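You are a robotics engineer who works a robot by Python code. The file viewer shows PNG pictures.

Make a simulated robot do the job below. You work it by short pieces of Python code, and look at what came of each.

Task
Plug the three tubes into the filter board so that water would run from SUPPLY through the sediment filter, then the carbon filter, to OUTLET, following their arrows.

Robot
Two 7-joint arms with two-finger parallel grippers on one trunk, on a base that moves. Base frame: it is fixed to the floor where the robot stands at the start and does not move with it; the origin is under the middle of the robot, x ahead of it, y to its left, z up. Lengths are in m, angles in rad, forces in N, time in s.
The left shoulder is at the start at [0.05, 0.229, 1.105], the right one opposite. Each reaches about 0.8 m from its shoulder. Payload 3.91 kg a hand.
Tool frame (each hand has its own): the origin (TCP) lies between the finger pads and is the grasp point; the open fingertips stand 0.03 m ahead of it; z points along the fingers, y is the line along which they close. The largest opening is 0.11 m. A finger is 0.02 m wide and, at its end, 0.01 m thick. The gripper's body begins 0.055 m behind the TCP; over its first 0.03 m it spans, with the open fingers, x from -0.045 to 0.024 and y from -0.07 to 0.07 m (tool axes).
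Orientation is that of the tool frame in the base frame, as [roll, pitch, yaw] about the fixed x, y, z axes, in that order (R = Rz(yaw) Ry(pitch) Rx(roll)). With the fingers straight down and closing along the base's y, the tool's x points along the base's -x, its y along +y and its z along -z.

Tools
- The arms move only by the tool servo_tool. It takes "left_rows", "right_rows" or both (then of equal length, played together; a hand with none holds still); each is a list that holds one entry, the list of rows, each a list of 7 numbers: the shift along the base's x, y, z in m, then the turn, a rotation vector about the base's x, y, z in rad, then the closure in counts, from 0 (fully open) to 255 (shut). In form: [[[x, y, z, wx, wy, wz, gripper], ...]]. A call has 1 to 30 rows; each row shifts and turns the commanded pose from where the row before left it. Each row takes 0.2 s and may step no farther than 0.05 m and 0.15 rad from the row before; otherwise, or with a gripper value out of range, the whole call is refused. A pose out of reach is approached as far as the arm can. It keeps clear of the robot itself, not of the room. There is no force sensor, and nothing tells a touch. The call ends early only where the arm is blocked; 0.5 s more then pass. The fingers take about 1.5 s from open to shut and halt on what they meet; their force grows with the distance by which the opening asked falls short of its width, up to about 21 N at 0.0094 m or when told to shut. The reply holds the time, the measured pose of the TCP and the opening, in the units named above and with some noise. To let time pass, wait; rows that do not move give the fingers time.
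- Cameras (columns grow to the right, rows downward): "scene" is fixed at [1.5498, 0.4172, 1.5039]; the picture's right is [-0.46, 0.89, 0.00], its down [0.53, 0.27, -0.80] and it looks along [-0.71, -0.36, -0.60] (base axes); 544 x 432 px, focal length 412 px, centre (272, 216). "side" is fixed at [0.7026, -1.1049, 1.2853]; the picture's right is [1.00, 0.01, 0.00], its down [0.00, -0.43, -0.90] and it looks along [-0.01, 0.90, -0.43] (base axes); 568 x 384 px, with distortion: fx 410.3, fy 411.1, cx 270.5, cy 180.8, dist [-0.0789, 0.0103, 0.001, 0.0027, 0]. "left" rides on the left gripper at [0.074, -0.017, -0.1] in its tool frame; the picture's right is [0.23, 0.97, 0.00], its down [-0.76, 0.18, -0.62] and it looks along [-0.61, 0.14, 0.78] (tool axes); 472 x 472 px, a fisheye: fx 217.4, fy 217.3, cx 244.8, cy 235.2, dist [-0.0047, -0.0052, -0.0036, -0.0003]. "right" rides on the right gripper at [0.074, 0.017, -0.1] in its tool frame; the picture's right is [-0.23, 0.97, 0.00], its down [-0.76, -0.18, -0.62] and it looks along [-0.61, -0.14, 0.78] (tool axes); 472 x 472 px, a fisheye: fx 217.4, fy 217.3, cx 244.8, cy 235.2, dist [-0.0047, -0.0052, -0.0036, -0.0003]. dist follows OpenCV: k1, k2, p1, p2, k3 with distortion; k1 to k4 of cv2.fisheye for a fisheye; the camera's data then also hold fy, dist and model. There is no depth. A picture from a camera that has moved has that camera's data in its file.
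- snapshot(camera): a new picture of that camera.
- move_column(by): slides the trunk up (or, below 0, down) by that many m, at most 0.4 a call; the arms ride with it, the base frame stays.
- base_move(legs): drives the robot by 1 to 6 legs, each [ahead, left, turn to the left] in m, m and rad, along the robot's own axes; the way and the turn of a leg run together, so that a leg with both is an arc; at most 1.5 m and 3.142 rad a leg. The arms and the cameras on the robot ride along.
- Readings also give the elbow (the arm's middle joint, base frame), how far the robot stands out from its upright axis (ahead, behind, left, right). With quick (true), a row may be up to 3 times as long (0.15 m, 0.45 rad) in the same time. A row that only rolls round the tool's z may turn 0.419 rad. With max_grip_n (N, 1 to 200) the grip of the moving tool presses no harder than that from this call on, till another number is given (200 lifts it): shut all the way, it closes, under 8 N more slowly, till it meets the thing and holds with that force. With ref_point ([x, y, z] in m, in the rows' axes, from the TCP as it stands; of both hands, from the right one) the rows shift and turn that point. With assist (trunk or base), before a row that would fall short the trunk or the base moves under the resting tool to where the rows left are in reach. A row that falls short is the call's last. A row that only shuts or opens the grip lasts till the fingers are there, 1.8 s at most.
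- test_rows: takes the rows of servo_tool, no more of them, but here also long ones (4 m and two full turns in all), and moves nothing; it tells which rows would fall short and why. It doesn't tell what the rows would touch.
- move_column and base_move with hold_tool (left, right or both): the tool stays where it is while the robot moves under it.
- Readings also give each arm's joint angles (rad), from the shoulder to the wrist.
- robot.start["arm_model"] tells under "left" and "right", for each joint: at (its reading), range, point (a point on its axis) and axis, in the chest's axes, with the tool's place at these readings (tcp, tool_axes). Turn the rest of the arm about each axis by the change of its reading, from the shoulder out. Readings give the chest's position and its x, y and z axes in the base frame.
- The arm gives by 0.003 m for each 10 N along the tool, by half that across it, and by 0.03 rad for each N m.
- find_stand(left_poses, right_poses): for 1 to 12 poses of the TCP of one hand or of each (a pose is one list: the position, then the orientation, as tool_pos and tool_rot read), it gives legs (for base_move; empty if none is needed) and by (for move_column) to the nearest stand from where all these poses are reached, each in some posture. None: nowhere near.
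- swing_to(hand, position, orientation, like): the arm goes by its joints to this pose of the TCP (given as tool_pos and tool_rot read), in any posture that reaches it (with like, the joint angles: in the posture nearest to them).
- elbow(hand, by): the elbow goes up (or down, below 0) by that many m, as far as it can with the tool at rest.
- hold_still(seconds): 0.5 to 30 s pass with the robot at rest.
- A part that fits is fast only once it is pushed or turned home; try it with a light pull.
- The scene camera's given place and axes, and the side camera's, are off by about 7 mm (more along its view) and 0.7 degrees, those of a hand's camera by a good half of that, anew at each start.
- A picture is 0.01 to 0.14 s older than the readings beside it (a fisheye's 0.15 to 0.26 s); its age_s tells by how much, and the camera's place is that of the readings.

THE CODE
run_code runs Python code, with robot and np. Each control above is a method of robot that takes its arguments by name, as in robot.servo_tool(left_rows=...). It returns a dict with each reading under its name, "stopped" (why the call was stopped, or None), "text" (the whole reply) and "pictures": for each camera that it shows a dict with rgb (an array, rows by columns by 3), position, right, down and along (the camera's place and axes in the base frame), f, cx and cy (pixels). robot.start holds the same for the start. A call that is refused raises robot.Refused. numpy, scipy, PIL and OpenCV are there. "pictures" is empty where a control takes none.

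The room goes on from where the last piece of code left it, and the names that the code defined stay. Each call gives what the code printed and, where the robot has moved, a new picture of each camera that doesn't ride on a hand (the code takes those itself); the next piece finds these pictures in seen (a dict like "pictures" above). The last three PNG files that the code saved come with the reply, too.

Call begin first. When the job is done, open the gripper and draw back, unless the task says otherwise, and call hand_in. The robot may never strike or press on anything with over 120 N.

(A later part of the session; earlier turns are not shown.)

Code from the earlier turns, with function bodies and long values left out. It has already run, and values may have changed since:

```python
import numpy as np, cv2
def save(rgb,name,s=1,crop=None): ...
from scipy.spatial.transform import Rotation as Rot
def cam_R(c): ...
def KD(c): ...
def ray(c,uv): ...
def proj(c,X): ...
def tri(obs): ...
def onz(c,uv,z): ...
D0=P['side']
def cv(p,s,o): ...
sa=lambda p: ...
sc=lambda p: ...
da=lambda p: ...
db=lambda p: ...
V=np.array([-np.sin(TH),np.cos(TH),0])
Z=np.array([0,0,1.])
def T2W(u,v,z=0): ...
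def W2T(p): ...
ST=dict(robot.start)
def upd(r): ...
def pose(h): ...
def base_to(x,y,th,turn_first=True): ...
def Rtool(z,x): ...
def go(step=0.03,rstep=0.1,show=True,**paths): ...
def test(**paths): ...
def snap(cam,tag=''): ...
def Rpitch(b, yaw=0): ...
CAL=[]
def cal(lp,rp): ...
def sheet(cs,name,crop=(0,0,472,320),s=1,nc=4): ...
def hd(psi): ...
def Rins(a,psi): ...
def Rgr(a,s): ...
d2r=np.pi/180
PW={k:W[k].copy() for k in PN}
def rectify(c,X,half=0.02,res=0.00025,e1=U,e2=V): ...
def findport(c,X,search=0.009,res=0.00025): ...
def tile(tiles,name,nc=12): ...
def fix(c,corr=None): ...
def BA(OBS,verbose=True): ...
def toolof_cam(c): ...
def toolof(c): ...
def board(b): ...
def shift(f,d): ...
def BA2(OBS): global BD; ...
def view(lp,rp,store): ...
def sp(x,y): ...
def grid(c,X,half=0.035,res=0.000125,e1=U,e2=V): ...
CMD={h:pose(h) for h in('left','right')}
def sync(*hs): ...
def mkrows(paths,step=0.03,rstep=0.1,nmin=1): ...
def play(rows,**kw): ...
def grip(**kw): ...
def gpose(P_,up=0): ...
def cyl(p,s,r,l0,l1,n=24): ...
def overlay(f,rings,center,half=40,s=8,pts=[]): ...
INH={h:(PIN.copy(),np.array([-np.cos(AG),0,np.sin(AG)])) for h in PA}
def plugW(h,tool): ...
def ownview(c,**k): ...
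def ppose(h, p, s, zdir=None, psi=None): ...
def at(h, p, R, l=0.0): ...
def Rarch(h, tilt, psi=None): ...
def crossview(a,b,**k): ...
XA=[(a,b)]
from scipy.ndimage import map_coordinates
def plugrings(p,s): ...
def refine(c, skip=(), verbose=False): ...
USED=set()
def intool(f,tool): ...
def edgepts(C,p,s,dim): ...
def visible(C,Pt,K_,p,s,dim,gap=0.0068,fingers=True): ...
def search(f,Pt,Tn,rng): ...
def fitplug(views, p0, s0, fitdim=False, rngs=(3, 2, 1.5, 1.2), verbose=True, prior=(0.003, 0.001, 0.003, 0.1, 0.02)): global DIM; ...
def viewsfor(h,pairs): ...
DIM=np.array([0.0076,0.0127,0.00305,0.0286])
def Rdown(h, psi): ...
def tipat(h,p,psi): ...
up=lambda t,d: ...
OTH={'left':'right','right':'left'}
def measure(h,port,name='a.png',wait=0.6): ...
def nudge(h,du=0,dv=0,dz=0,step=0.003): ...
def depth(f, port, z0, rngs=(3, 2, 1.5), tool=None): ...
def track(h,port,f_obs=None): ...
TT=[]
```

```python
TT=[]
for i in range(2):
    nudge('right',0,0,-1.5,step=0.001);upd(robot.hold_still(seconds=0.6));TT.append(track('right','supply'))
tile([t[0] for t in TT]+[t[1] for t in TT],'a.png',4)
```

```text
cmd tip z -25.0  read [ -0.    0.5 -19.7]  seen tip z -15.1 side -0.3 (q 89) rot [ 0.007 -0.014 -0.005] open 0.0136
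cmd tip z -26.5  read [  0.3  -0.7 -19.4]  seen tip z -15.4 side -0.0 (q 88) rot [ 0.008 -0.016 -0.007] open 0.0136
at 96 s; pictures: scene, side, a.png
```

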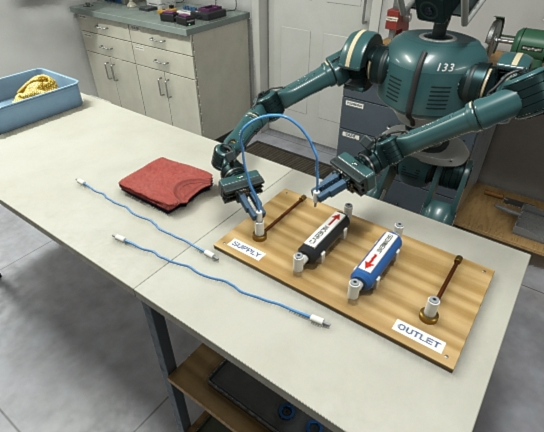

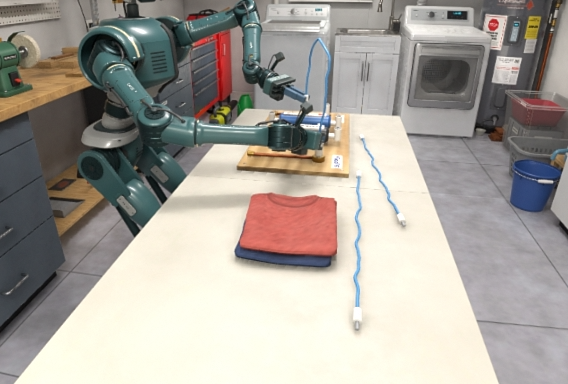

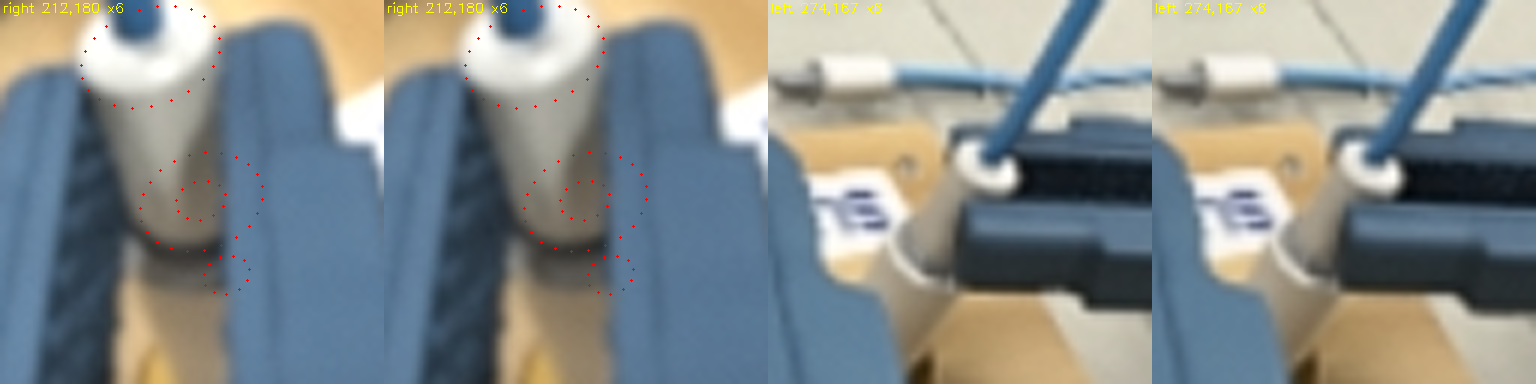

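```python
TT=[]
for dz in(7.5,1.5,1.5,-3):
    nudge('right',0,0,dz,step=0.0015);upd(robot.hold_still(seconds=0.6));TT.append(track('right','supply'))
tile([t[0] for t in TT]+[t[1] for t in TT],'a.png',4)
```

```text
cmd tip z -19.0  read [ -0.3   0.4 -19.6]  seen tip z -15.2 side -0.0 (q 87) rot [-0.    -0.006 -0.008] open 0.0136
cmd tip z -17.5  read [ -0.   -0.5 -20.3]  seen tip z -15.1 side -0.0 (q 82) rot [-0.002 -0.002 -0.004] open 0.0136
cmd tip z -16.0  read [ -0.3   0.1 -19.4]  seen tip z -15.2 side 0.3 (q 83) rot [-0.005  0.001 -0.006] open 0.0136
cmd tip z -19.0  read [ -0.8  -0.  -19.9]  seen tip z -15.1 side -0.0 (q 87) rot [-0.002 -0.002 -0.002] open 0.0136
at 100 s; pictures: scene, side, a.png
```

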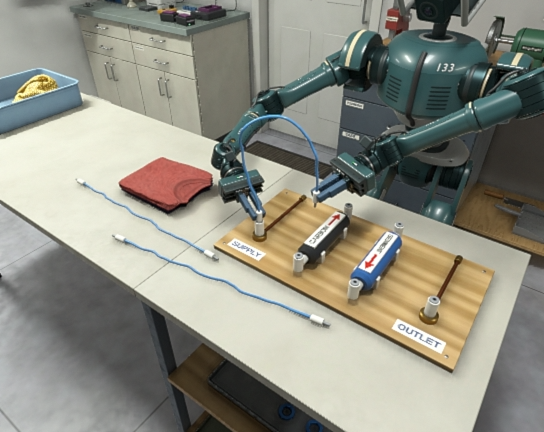

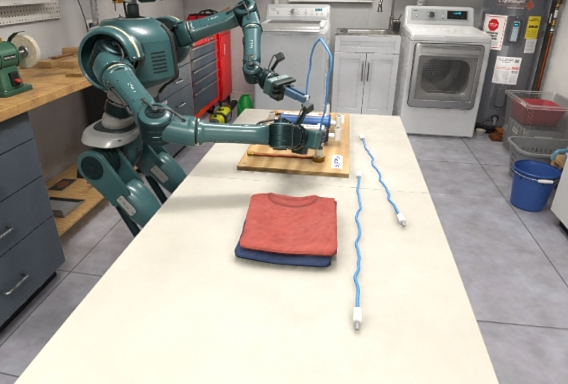

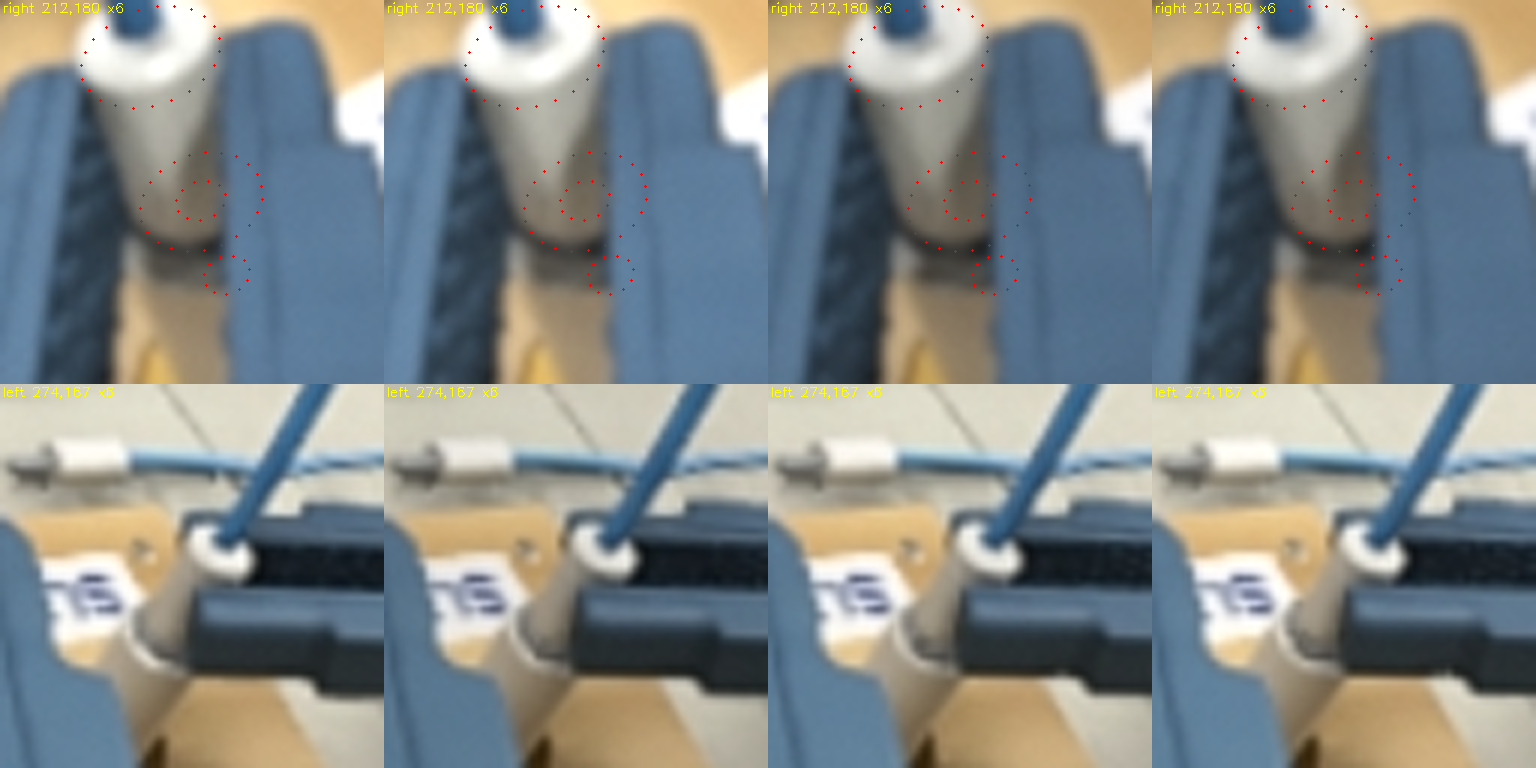

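```python
USED.add('supply')
grip(right=0.045)
p,R=CMD['right']
go(step=0.01,right=(p-hd(65*d2r)*0.04+Z*0.004,R))
upd(robot.hold_still(seconds=0.6))
def seatview(f,port,half=32,s=9):
    return overlay(f,plugrings(PW[port]+Z*DIM[1],-Z)[:2],PW[port]+Z*0.01,half=half,s=s)
a=refine(snap('left'));b=refine(snap('right'))
print(depth(a,'supply',0.0254),depth(b,'supply',0.0254))
tile([seatview(a,'supply'),seatview(b,'supply')],'a.png',2)
p,R=CMD['right']
tl=tipat('left',PW['s_in']+Z*0.03,-40*d2r)
obsr=(T2W(0.585,0.315,0.95),Rins(18*d2r,60*d2r))
test(right=[(p+Z*0.07-hd(65*d2r)*0.02,R),(T2W(0.62,0.12,1.0),Rins(18*d2r,60*d2r)),(T2W(0.62,0.12,1.0),Rins(18*d2r,60*d2r)),obsr],left=[(None,None),(None,None),up(tl,0.04),tl])
```

```text
{'right': 0.0445}
right T [0.7965 0.0983 0.8962] err mm [-1.5  2.3 -0.5] rot [-0.003 -0.002 -0.004] q [ 0.98  0.8  -1.01  1.12 -0.74  0.91 -1.43] open 0.0445
(np.float64(19.09352057082706), np.float64(0.026199999999999984), np.float64(0.000599999999999999)) (np.float64(55.05396227749039), np.float64(0.025599999999999984), np.float64(0.000599999999999999))
every row is in reach
at 103 s; pictures: scene, side, a.png
```

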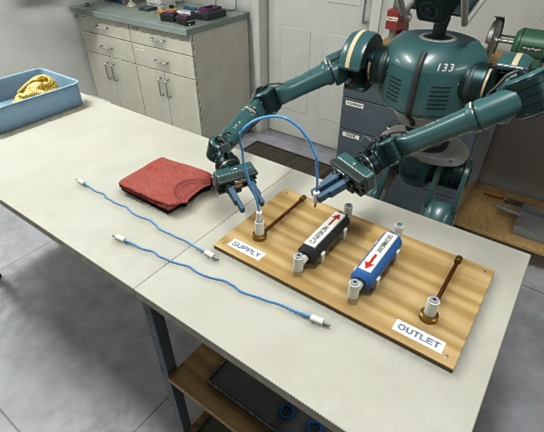

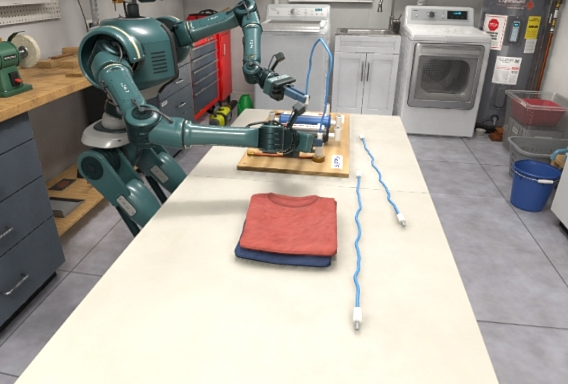

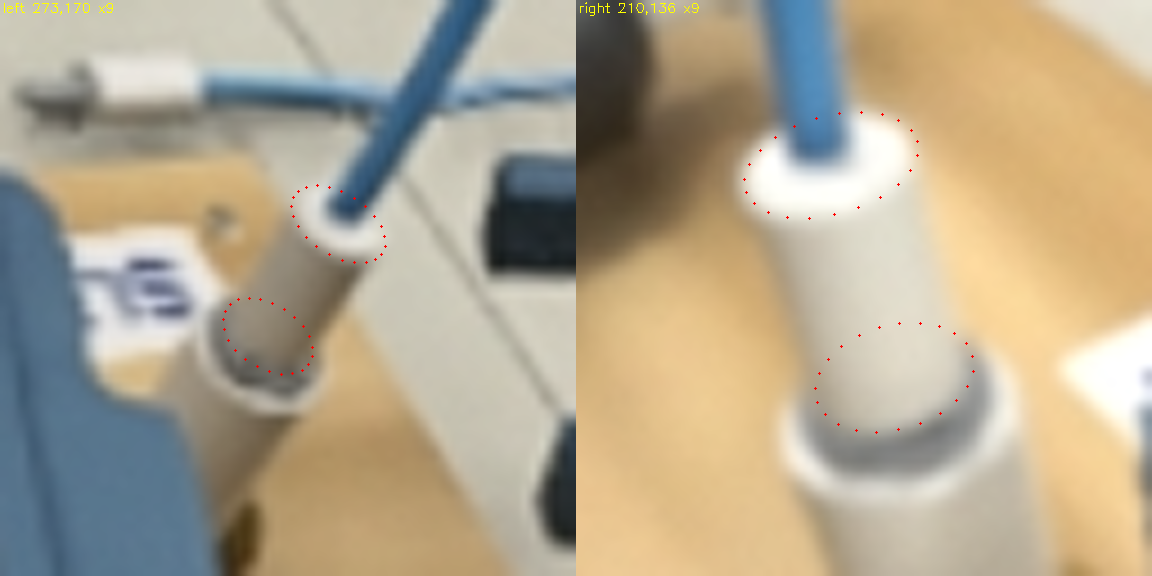

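```python
p,R=CMD['right']
go(step=0.02,right=[(p+Z*0.07-hd(65*d2r)*0.02,R),(T2W(0.62,0.08,1.0),Rins(18*d2r,60*d2r))])
go(step=0.015,rstep=0.06,left=[up(tl,0.04),tl])
grip(right=0.02)
go(step=0.02,right=obsr)
go(step=0.008,left=tipat('left',PW['s_in']+Z*0.008,-40*d2r))
m=measure('left','s_in')
sheet([m[3],m[4]],'b.png',(0,0,472,320),2,2)
```

```text
right T [0.621  0.0812 1.0004] err mm [1.2 1.  0.4] rot [-0.006  0.    -0.003] q [ 0.87  1.51 -0.99  2.07 -0.59  0.53 -1.18] open 0.0445
left T [0.6185 0.463  0.9407] err mm [-1.8 -0.2 -0.6] rot [-0.    -0.001 -0.   ] q [ 1.69  1.17 -2.16  2.33 -0.41 -0.48 -1.29] open 0.0137
{'right': 0.0195}
right T [0.5833 0.3169 0.9512] err mm [-1.3  2.2  1.2] rot [-0.005 -0.001 -0.001] q [ 0.83  0.82 -1.13  2.29 -2.51  0.58  0.49] open 0.0195
left T [0.6196 0.4634 0.9172] err mm [-0.7 -0.  -2.1] rot [-0.    -0.001 -0.   ] q [ 1.58  1.15 -2.13  2.29 -0.52 -0.5  -1.24] open 0.0137
left ['c_out', 's_out', 'outlet'] shift mm [ 0.08  0.49 -0.44] res [ 0.01  0.02 -0.09  0.08  0.03 -0.05]
right ['c_in', 'c_out'] shift mm [0.2  0.33 0.23] res [ 0.06  0.05 -0.04 -0.06]
centre [-2.15  0.01 26.89] tip [-29.57  -0.27  35.04] angle 16.5 -0.6 dim [ 7.6  12.7   3.05 28.6 ] shifts [ 0.  -0.  -0.3 -0.5] n [20, 41]
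tip-port (u,v,z) mm: fit [-0.68 -0.72  6.73] own [-0.74 -0.59  6.51] cmd [-0.  0.  8.] dir [-0.0005 -0.0022 -1.    ]
at 116 s; pictures: scene, side, a.png, b.png
```

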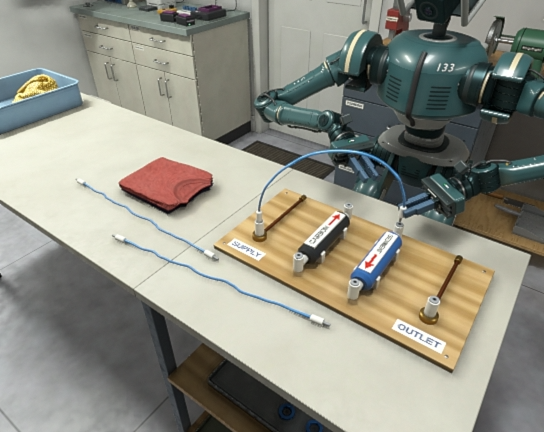

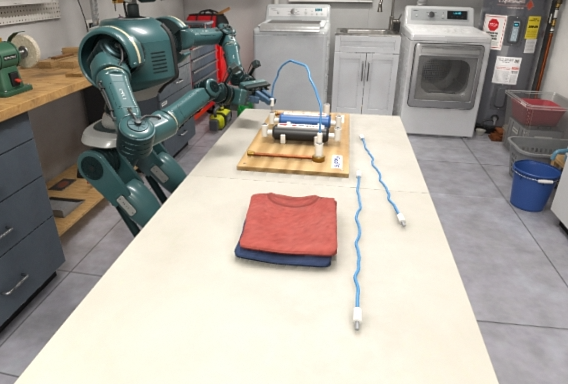

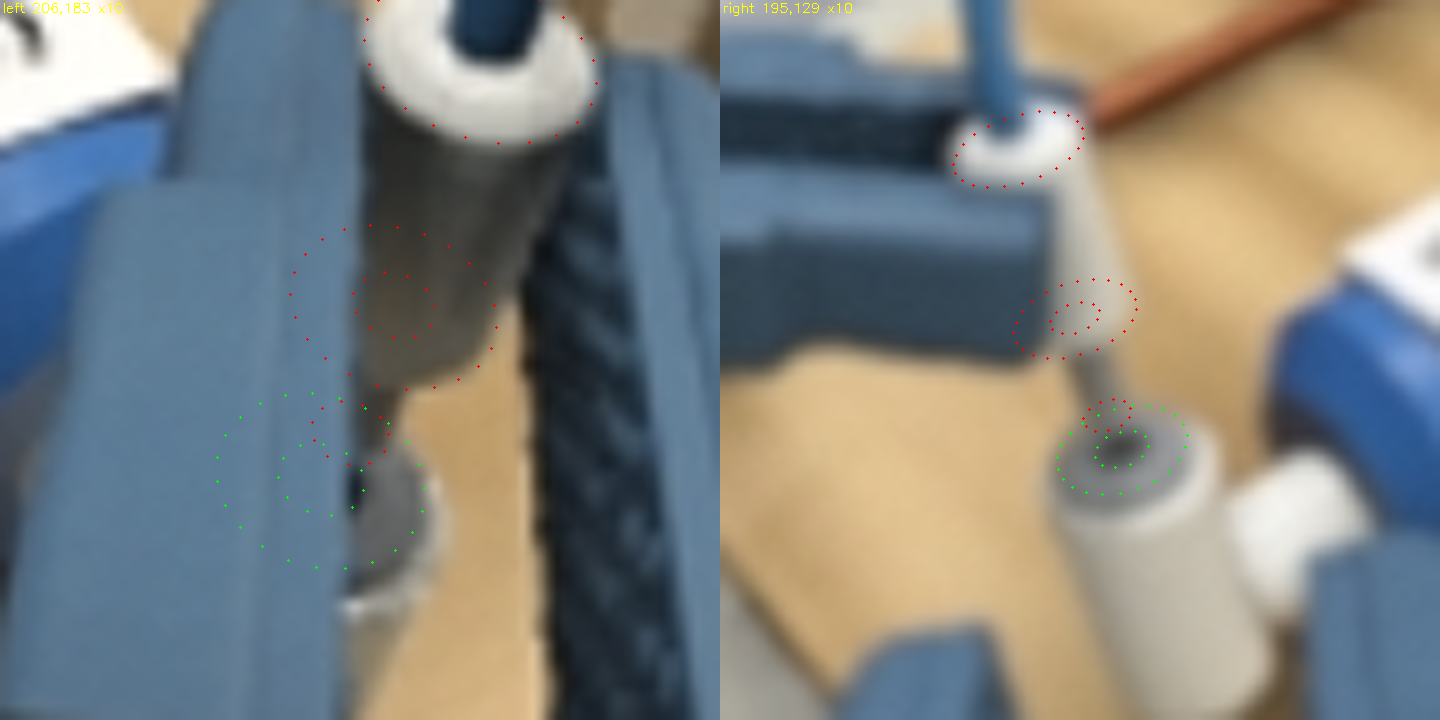

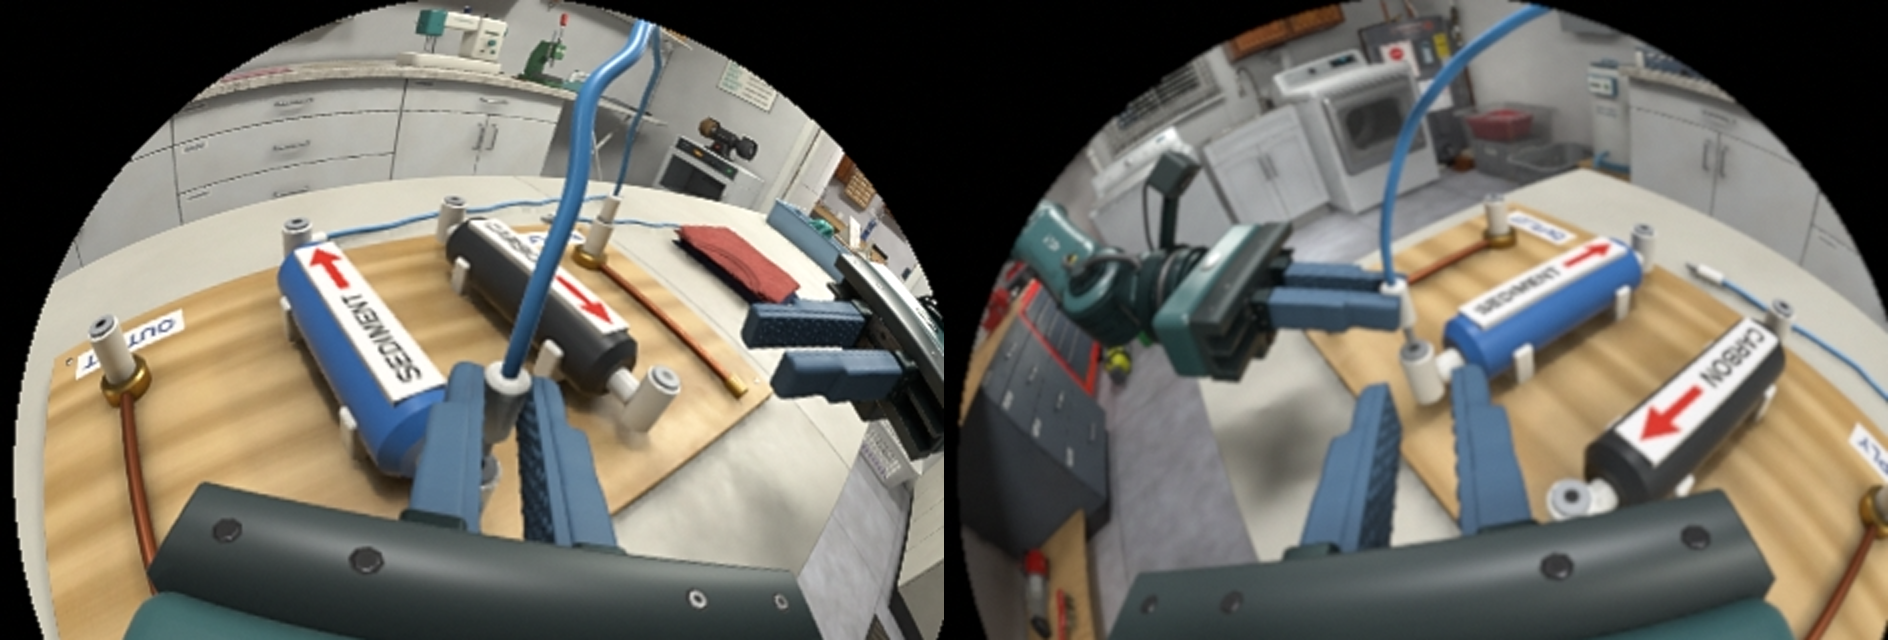

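```python
nudge('left',0.7,0.7,-4.5)
m=measure('left','s_in','b.png')
TT=[]
if np.hypot(*m[0][:2])<0.0009:
    for dz in(-5,-3,-3,-3):
        nudge('left',0,0,dz,step=0.0015);upd(robot.hold_still(seconds=0.5));TT.append(track('left','s_in'))
    tile([t[0] for t in TT]+[t[1] for t in TT],'a.png',4)
```

```text
left ['c_out', 's_out', 'outlet'] shift mm [ 0.24  1.3  -0.98] res [-0.06  0.06  0.02  0.07 -0.07 -0.06]
right ['c_in', 'c_out'] shift mm [0.27 0.41 0.08] res [-0.02  0.01  0.   -0.03]
centre [-2.17 -0.02 26.9 ] tip [-29.59  -0.47  35.03] angle 16.5 -0.9 dim [ 7.6  12.7   3.05 28.6 ] shifts [ 0.  -0.  -0.3 -0.7] n [21, 45]
tip-port (u,v,z) mm: fit [-0.08 -0.3   2.87] own [-0.26 -0.33  2.67] cmd [0.7 0.7 3.5] dir [ 0.0028  0.0022 -1.    ]
cmd tip z -1.5  read [ 0.1 -0.6 -1.4]  seen tip z -0.0 side -0.3 (q 56) rot [ 0.001 -0.001  0.001] open 0.0137
cmd tip z -4.5  read [-1.7  0.6 -4. ]  seen tip z -2.8 side 0.6 (q 55) rot [-0.     0.002 -0.001] open 0.0137
cmd tip z -7.5  read [-0.7  0.5 -5. ]  seen tip z -4.0 side 0.6 (q 56) rot [-0.003  0.    -0.004] open 0.0137
cmd tip z -10.5  read [-0.8  0.6 -9.2]  seen tip z -7.6 side 0.6 (q 56) rot [-0.002  0.    -0.001] open 0.0137
at 122 s; pictures: scene, side, b.png, a.png
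```

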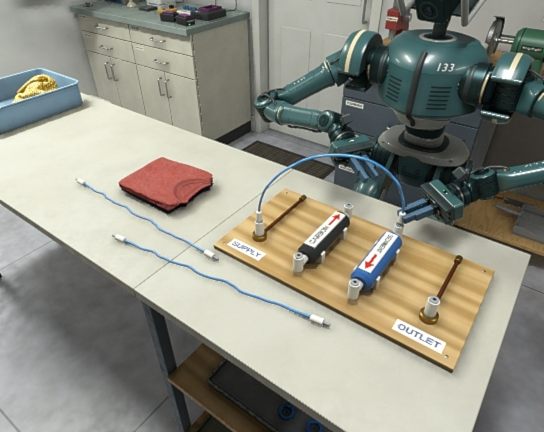

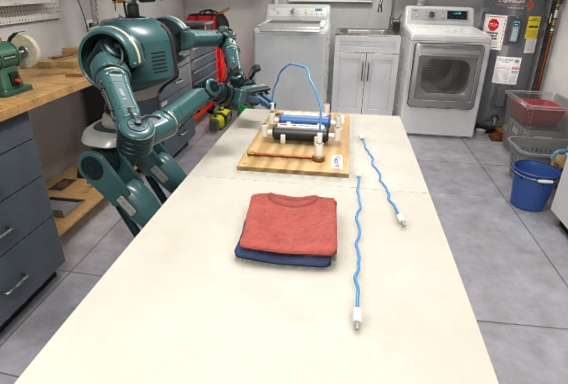

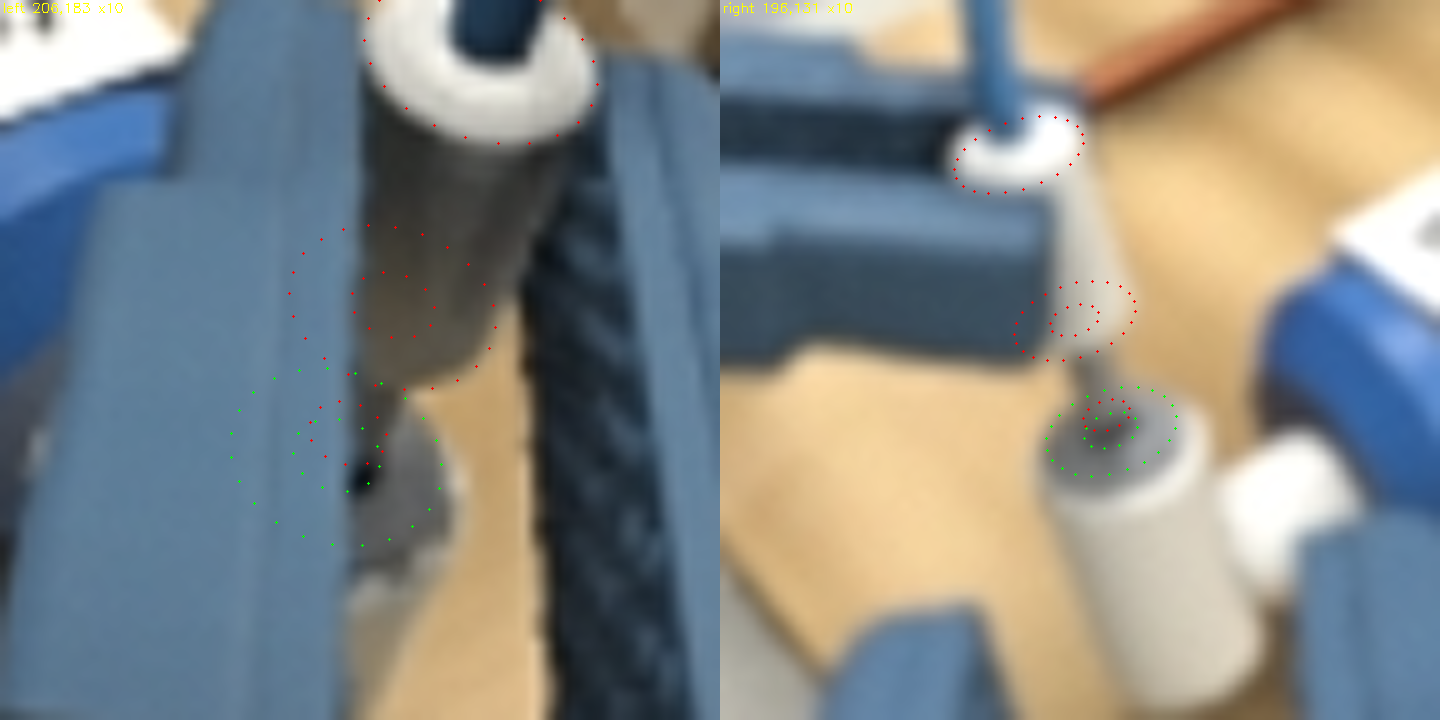

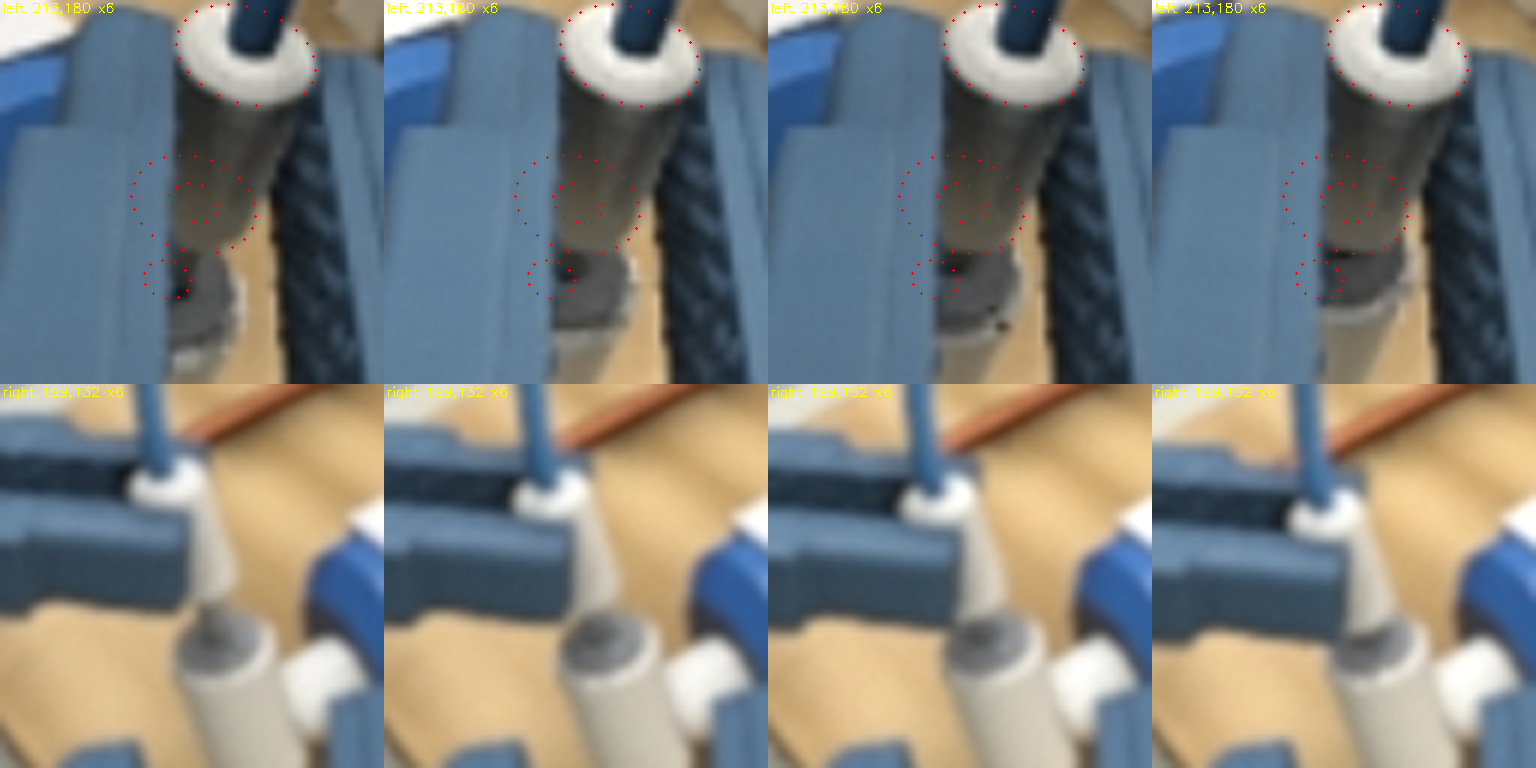

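```python
TT=[]
for dz in(-3,-3,-2,-2):
    nudge('left',0,0,dz,step=0.0015);upd(robot.hold_still(seconds=0.5));TT.append(track('left','s_in'))
tile([t[0] for t in TT]+[t[1] for t in TT],'a.png',4)
```

```text
cmd tip z -13.5  read [  0.1   0.1 -10.4]  seen tip z -9.2 side 0.6 (q 52) rot [-0.006 -0.004 -0.004] open 0.0137
cmd tip z -16.5  read [ -0.4   0.1 -11.7]  seen tip z -9.9 side 0.9 (q 54) rot [-0.006 -0.009 -0.001] open 0.0137
cmd tip z -18.5  read [ -0.4   0.2 -15.4]  seen tip z -13.8 side 0.6 (q 57) rot [-0.008 -0.007 -0.005] open 0.0137
cmd tip z -20.5  read [ -0.1  -0.4 -16.7]  seen tip z -14.7 side 0.6 (q 56) rot [-0.008 -0.009 -0.001] open 0.0137
at 127 s; pictures: scene, side, a.png
```

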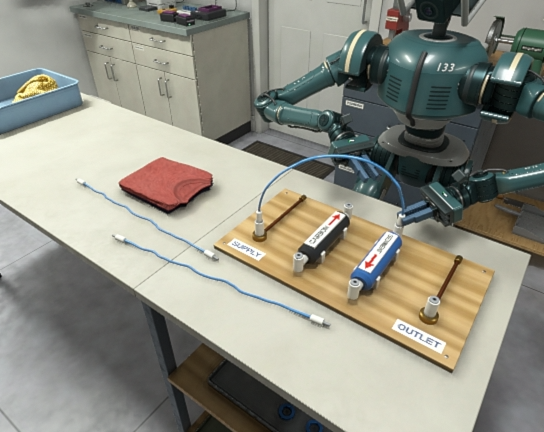

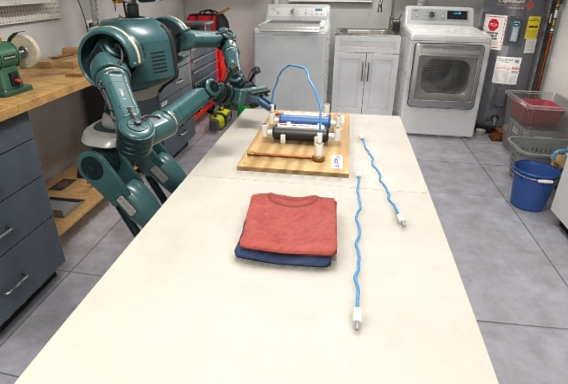

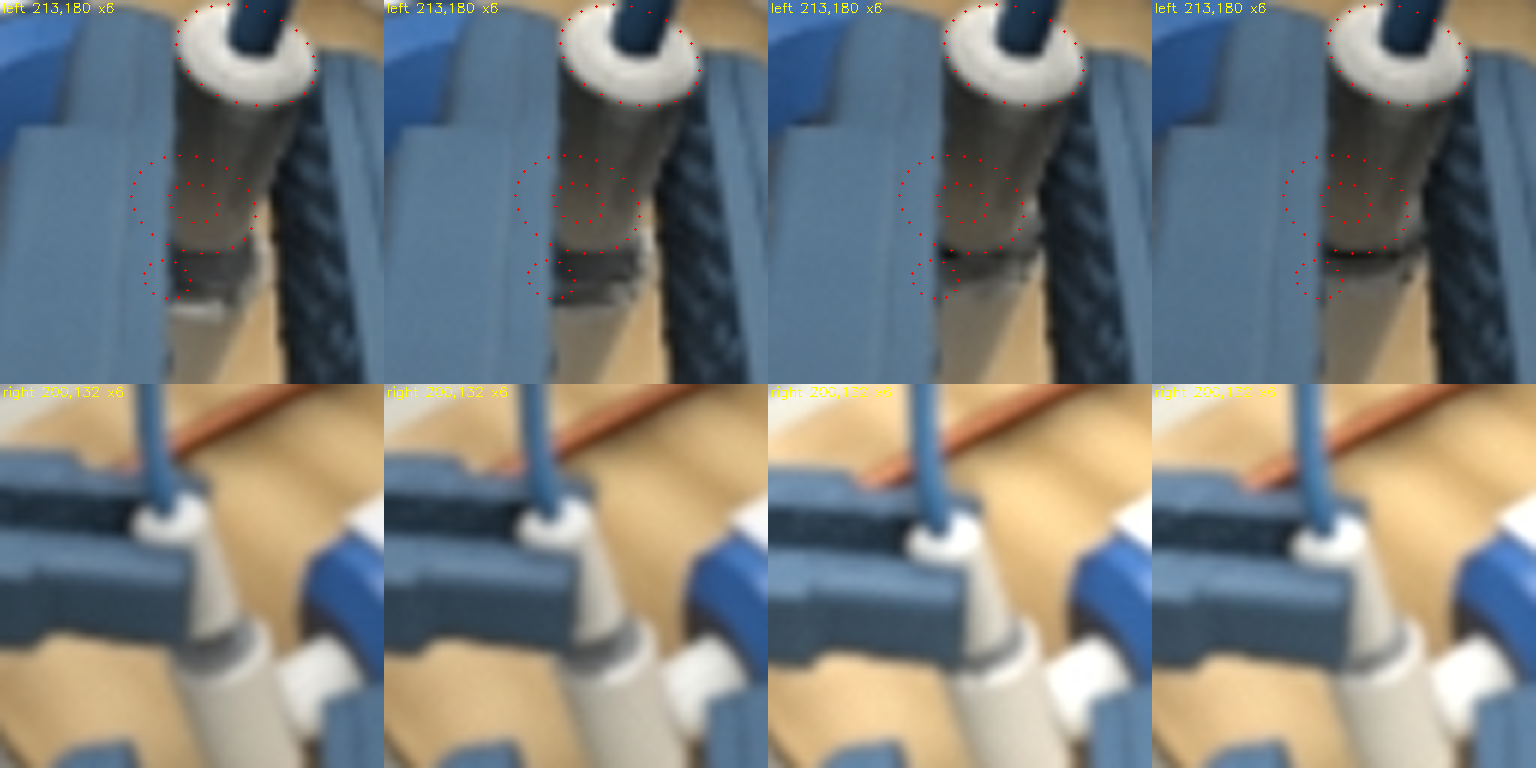

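```python
TT=[]
for dz in(-1.5,-1.5,6.5,3):
    nudge('left',0,0,dz,step=0.0015);upd(robot.hold_still(seconds=0.6));TT.append(track('left','s_in'))
tile([t[0] for t in TT]+[t[1] for t in TT],'a.png',4)
```

```text
cmd tip z -22.0  read [ -0.2  -0.6 -15.9]  seen tip z -14.5 side 0.9 (q 58) rot [-0.01  -0.012 -0.002] open 0.0137
cmd tip z -23.5  read [ -0.4  -0.7 -16.1]  seen tip z -14.5 side 0.9 (q 61) rot [-0.01  -0.012 -0.   ] open 0.0137
cmd tip z -17.0  read [ -0.2  -0.1 -16.2]  seen tip z -14.6 side 0.6 (q 58) rot [-0.004 -0.001 -0.003] open 0.0137
cmd tip z -14.0  read [ -0.1  -0.2 -15.5]  seen tip z -14.5 side 0.3 (q 57) rot [ 0.001  0.005 -0.003] open 0.0137
at 132 s; pictures: scene, side, a.png
```

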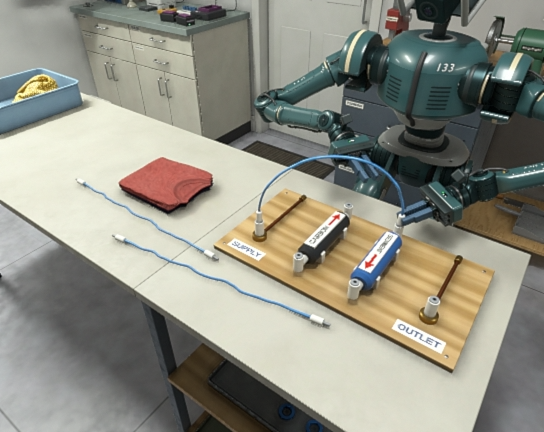

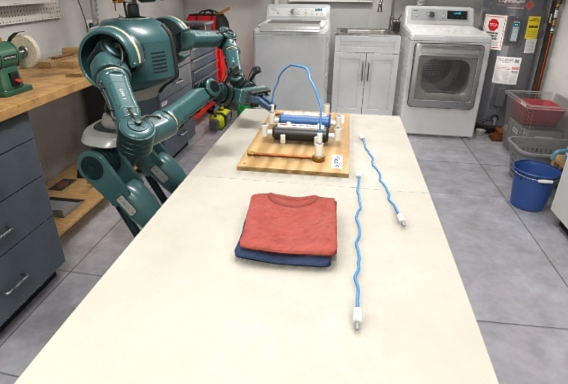

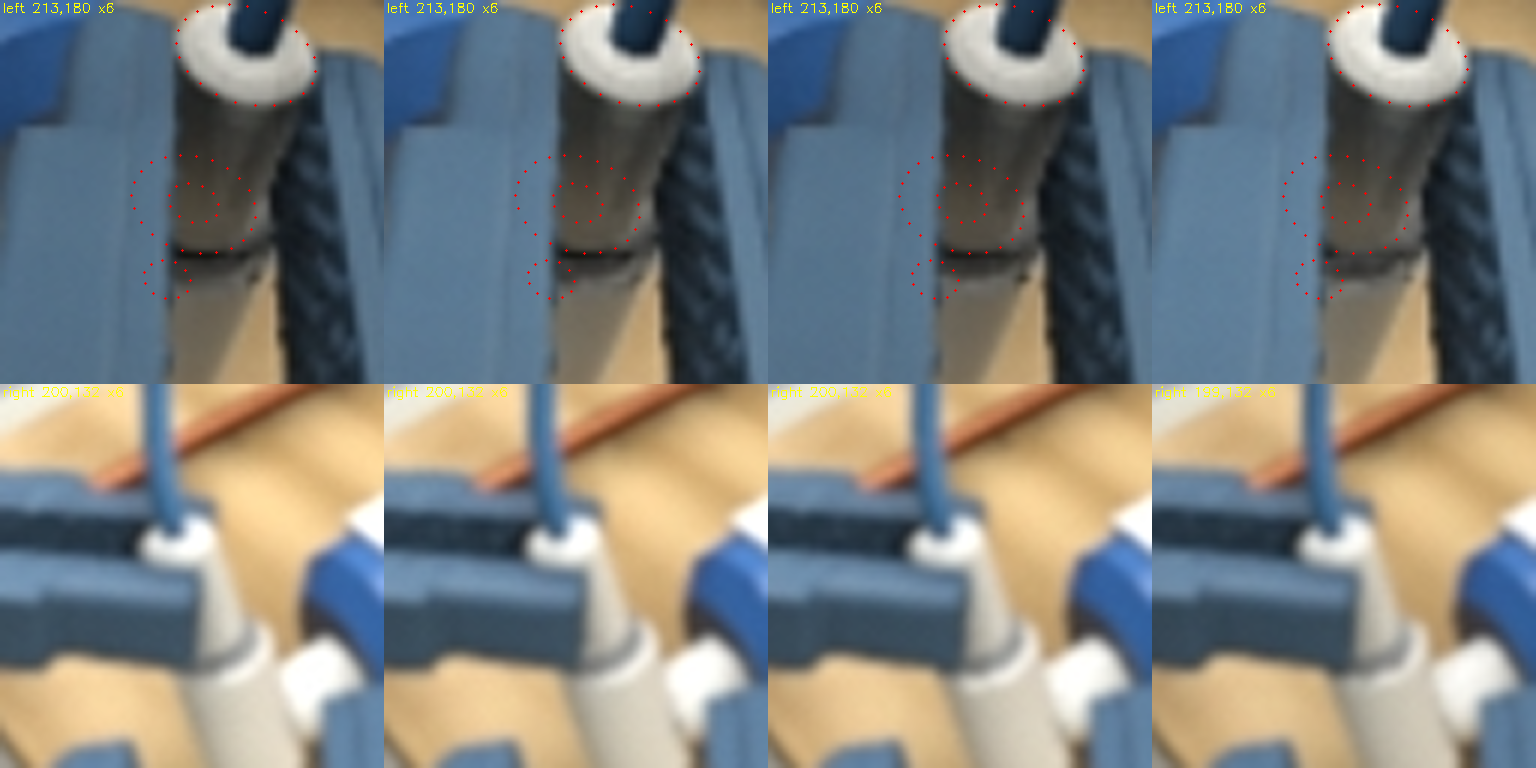

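```python
nudge('left',0,0,-2.5);USED.add('s_in')
grip(left=0.045)
p,R=CMD['left']
go(step=0.01,left=(p-hd(-40*d2r)*0.03+Z*0.004,R))
upd(robot.hold_still(seconds=0.6))
a=refine(snap('left'));b=refine(snap('right'))
print(depth(a,'s_in',0.0254),depth(b,'s_in',0.0254))
tile([seatview(a,'s_in'),seatview(b,'s_in')],'a.png',2)
go(step=0.02,left=(T2W(0.60,0.56,0.98),Rins(25*d2r,-50*d2r)),right=(T2W(0.56,0.16,1.0),Rins(30*d2r,65*d2r)))
```

```text
{'left': 0.0447}
left T [0.5968 0.4829 0.897 ] err mm [-1.3 -0.4 -1.8] rot [-0.     0.003 -0.004] q [ 1.46  1.26 -2.09  2.31 -0.69 -0.45 -1.18] open 0.0447
(np.float64(58.67275545075592), np.float64(0.025599999999999984), np.float64(-8.673617379884035e-19)) (np.float64(27.252263593355433), np.float64(0.026199999999999984), np.float64(-8.673617379884035e-19))
left T [0.599  0.5254 0.9448] err mm [ -6.6 -34.  -35.2] rot [-0.059 -0.03   0.072] q [ 2.17  1.41 -2.57  2.3  -0.12 -0.07 -1.64] open 0.0447
right T [0.5678 0.214  0.9834] err mm [ 16.4  52.  -16.6] rot [ 0.057 -0.046 -0.03 ] q [ 1.11  1.26 -1.23  2.37 -1.71  0.48 -0.03] open 0.0195
at 136 s; pictures: scene, side, a.png
```

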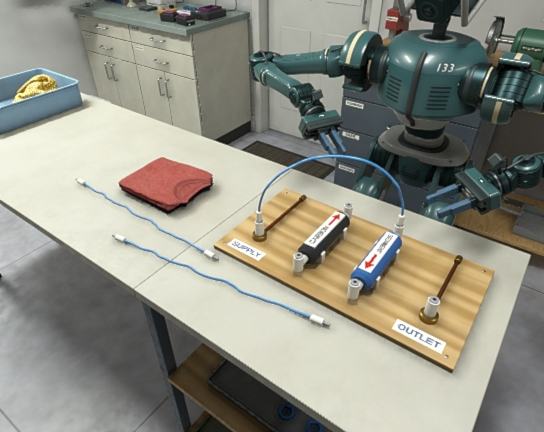

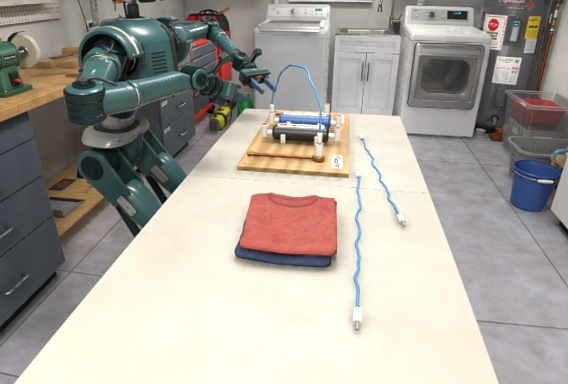

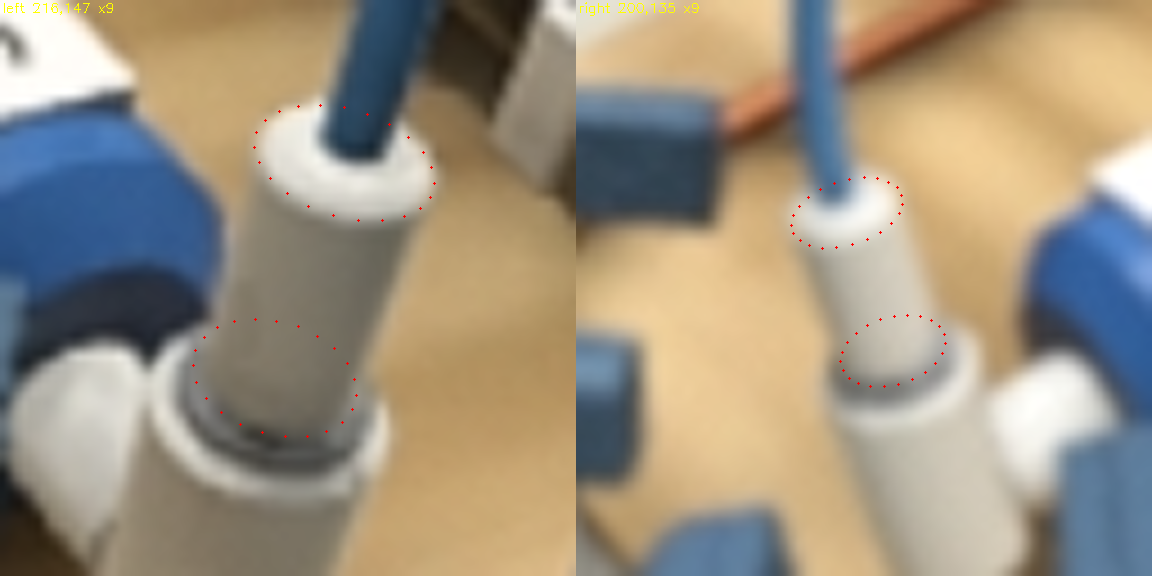

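```python
def play(rows,**kw):
    n=len(next(iter(rows.values())))
    for i in range(0,n,30):
        r=upd(robot.servo_tool(**{h+'_rows':[rows[h][i:i+30]] for h in rows},**kw))
        bad=bool(r.get('stopped'))
        for h in rows:
            p,R=CMD[h]
            for w in rows[h][i:i+30]: p=p+np.array(w[:3]); R=Rot.from_rotvec(w[3:6]).as_matrix()@R
            CMD[h]=(p,R)
            if np.linalg.norm(pose(h)[0]-p)>0.013: bad=True
        if bad or not r['text'].startswith('time'):
            print(r['text'][:400])
        if bad: sync(*rows); raise RuntimeError('fell short')
    return r
r=upd(robot.base_move(legs=[[-0.15,0,0]]));sync();print(r['text'])
r=upd(robot.move_column(by=0.08));sync();print(r['text'])
```

```text
time: 138.0
left_tool_pos: [0.5271, 0.4458, 0.946]
left_tool_rot: [3.124, -1.2, -0.947]
left_opening: 0.0447
left_joint angles: [2.173, 1.417, -2.58, 2.306, -0.11, -0.072, -1.644]
left_elbow: [0.2676, 0.8198, 1.1241]
right_tool_pos: [0.446, 0.1423, 0.9841]
right_tool_rot: [3.13, -1.12, 0.953]
right_opening: 0.0195
right_joint angles: [1.11, 1.257, -1.225, 2.368, -1.712, 0.485, -0.03]
right_elbow: [0.1478, -0.2226, 1.0597]
trunk travel left (down, up): [-0.325, 0.178]
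robot x, y, heading: [0.0809, 0.3117, -0.157]
stands out: [0.467, 0.295, 0.601, 0.582]
chest position: [0.0797, 0.3125, 1.1047]
chest axes: [[0.9876, -0.1569, 0.0004], [0.1569, 0.9876, 0.0], [-0.0004, 0.0001, 1.0]]
time: 139.5
left_tool_pos: [0.5284, 0.4472, 1.0249]
left_tool_rot: [3.123, -1.204, -0.946]
left_opening: 0.0447
left_joint angles: [2.18, 1.419, -2.58, 2.307, -0.028, -0.07, -1.723]
left_elbow: [0.2683, 0.8229, 1.2018]
right_tool_pos: [0.4478, 0.142, 1.0638]
right_tool_rot: [3.132, -1.12, 0.951]
right_opening: 0.0195
right_joint angles: [1.126, 1.257, -1.236, 2.37, -1.709, 0.485, -0.026]
right_elbow: [0.1505, -0.2233, 1.1406]
trunk travel left (down, up): [-0.405, 0.098]
robot x, y, heading: [0.076, 0.3127, -0.161]
stands out: [0.468, 0.295, 0.601, 0.581]
chest position: [0.0788, 0.3137, 1.1834]
chest axes: [[0.9876, -0.1569, -0.0001], [0.1569, 0.9876, 0.0], [0.0001, 0.0, 1.0]]
at 139 s; pictures: scene, side
```

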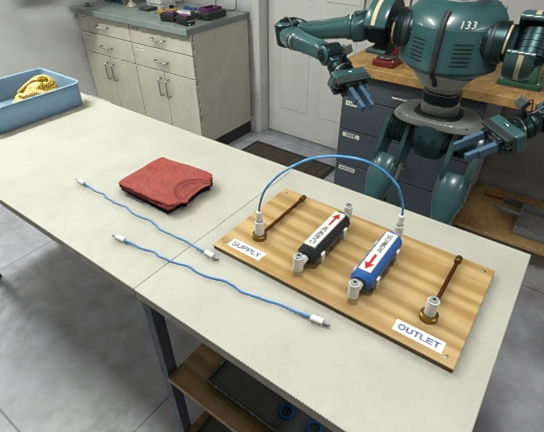

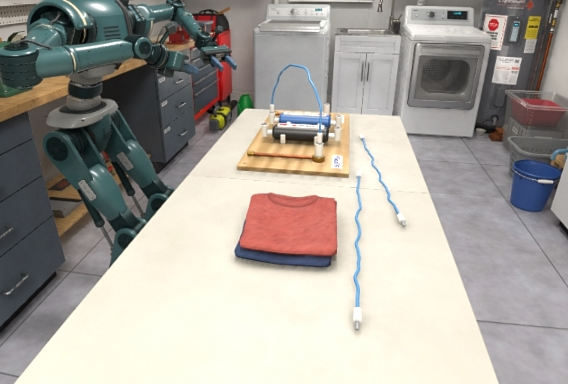

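```python
LIKE=[1.54,1.03,-1.29,2.0,-1.48,1.81,-0.6]
def swing(h,p,R,like=LIKE):
    r=upd(robot.swing_to(hand=h,position=[float(x) for x in p],orientation=[float(x) for x in Rot.from_matrix(R).as_euler('xyz')],like=like))
    CMD[h]=(np.array(p),R); print(h,W2T(pose(h)[0]),np.round(pose(h)[0]-p,4),ST[h+'_joint angles'],ST['stands out'])
swing('left',T2W(0.40,0.56,1.10),Rgr(0,V))
swing('right',T2W(0.40,0.08,1.10),Rgr(0,-V))
for nm,p in [('bucket',(512,207)),('bucket front',(530,212)),('cab corner',(551,212)),('cab',(567,226)),('dryer L',(403,134)),('dryer R',(472,138)),('bins',(507,175)),('bench corner',(188,143)),('bench',(160,168)),('bench near',(60,272)),('chainsaw',(225,130)),('toolbox',(232,105))]:
    print(nm,W2T(onz(D0,p,0)))
for i,ps in [(XA[0][0]['id'],[(120,185),(170,150),(240,118)])]: pass
print([ (c['id'],c['cam']) for c in CAL[-4:]])
save(CAL[-2]['rgb'],'a.png',3,(0,0,472,200))
```

```text
left [0.4015 0.5611 1.1014] [0.0016 0.0008 0.0014] [1.618, 1.012, -1.232, 2.084, -1.354, 1.89, -0.464] [0.429, 0.295, 0.549, 0.582]
right [0.3996 0.0795 1.1002] [-0.0005 -0.0004  0.0002] [1.604, 1.033, -1.21, 2.091, -1.353, 1.899, -0.468] [0.429, 0.295, 0.549, 0.553]
bucket [ 2.046   1.5756 -0.    ]
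bucket front [2.1421 1.5236 0.    ]
cab corner [2.2839 1.5464 0.    ]
cab [2.3084 1.3745 0.    ]
dryer L [1.4999 2.9705 0.    ]
dryer R [2.1519 2.9782 0.    ]
bins [2.1921 2.117  0.    ]
bench corner [-0.4726  2.3681  0.    ]
bench [-0.4923  1.7851  0.    ]
bench near [-0.4633  0.4532  0.    ]
chainsaw [-0.2382  2.7871  0.    ]
toolbox [-0.4139  3.7298  0.    ]
[(24, 'left'), (25, 'right'), (26, 'left'), (27, 'right')]
at 145 s; pictures: scene, side, a.png
```

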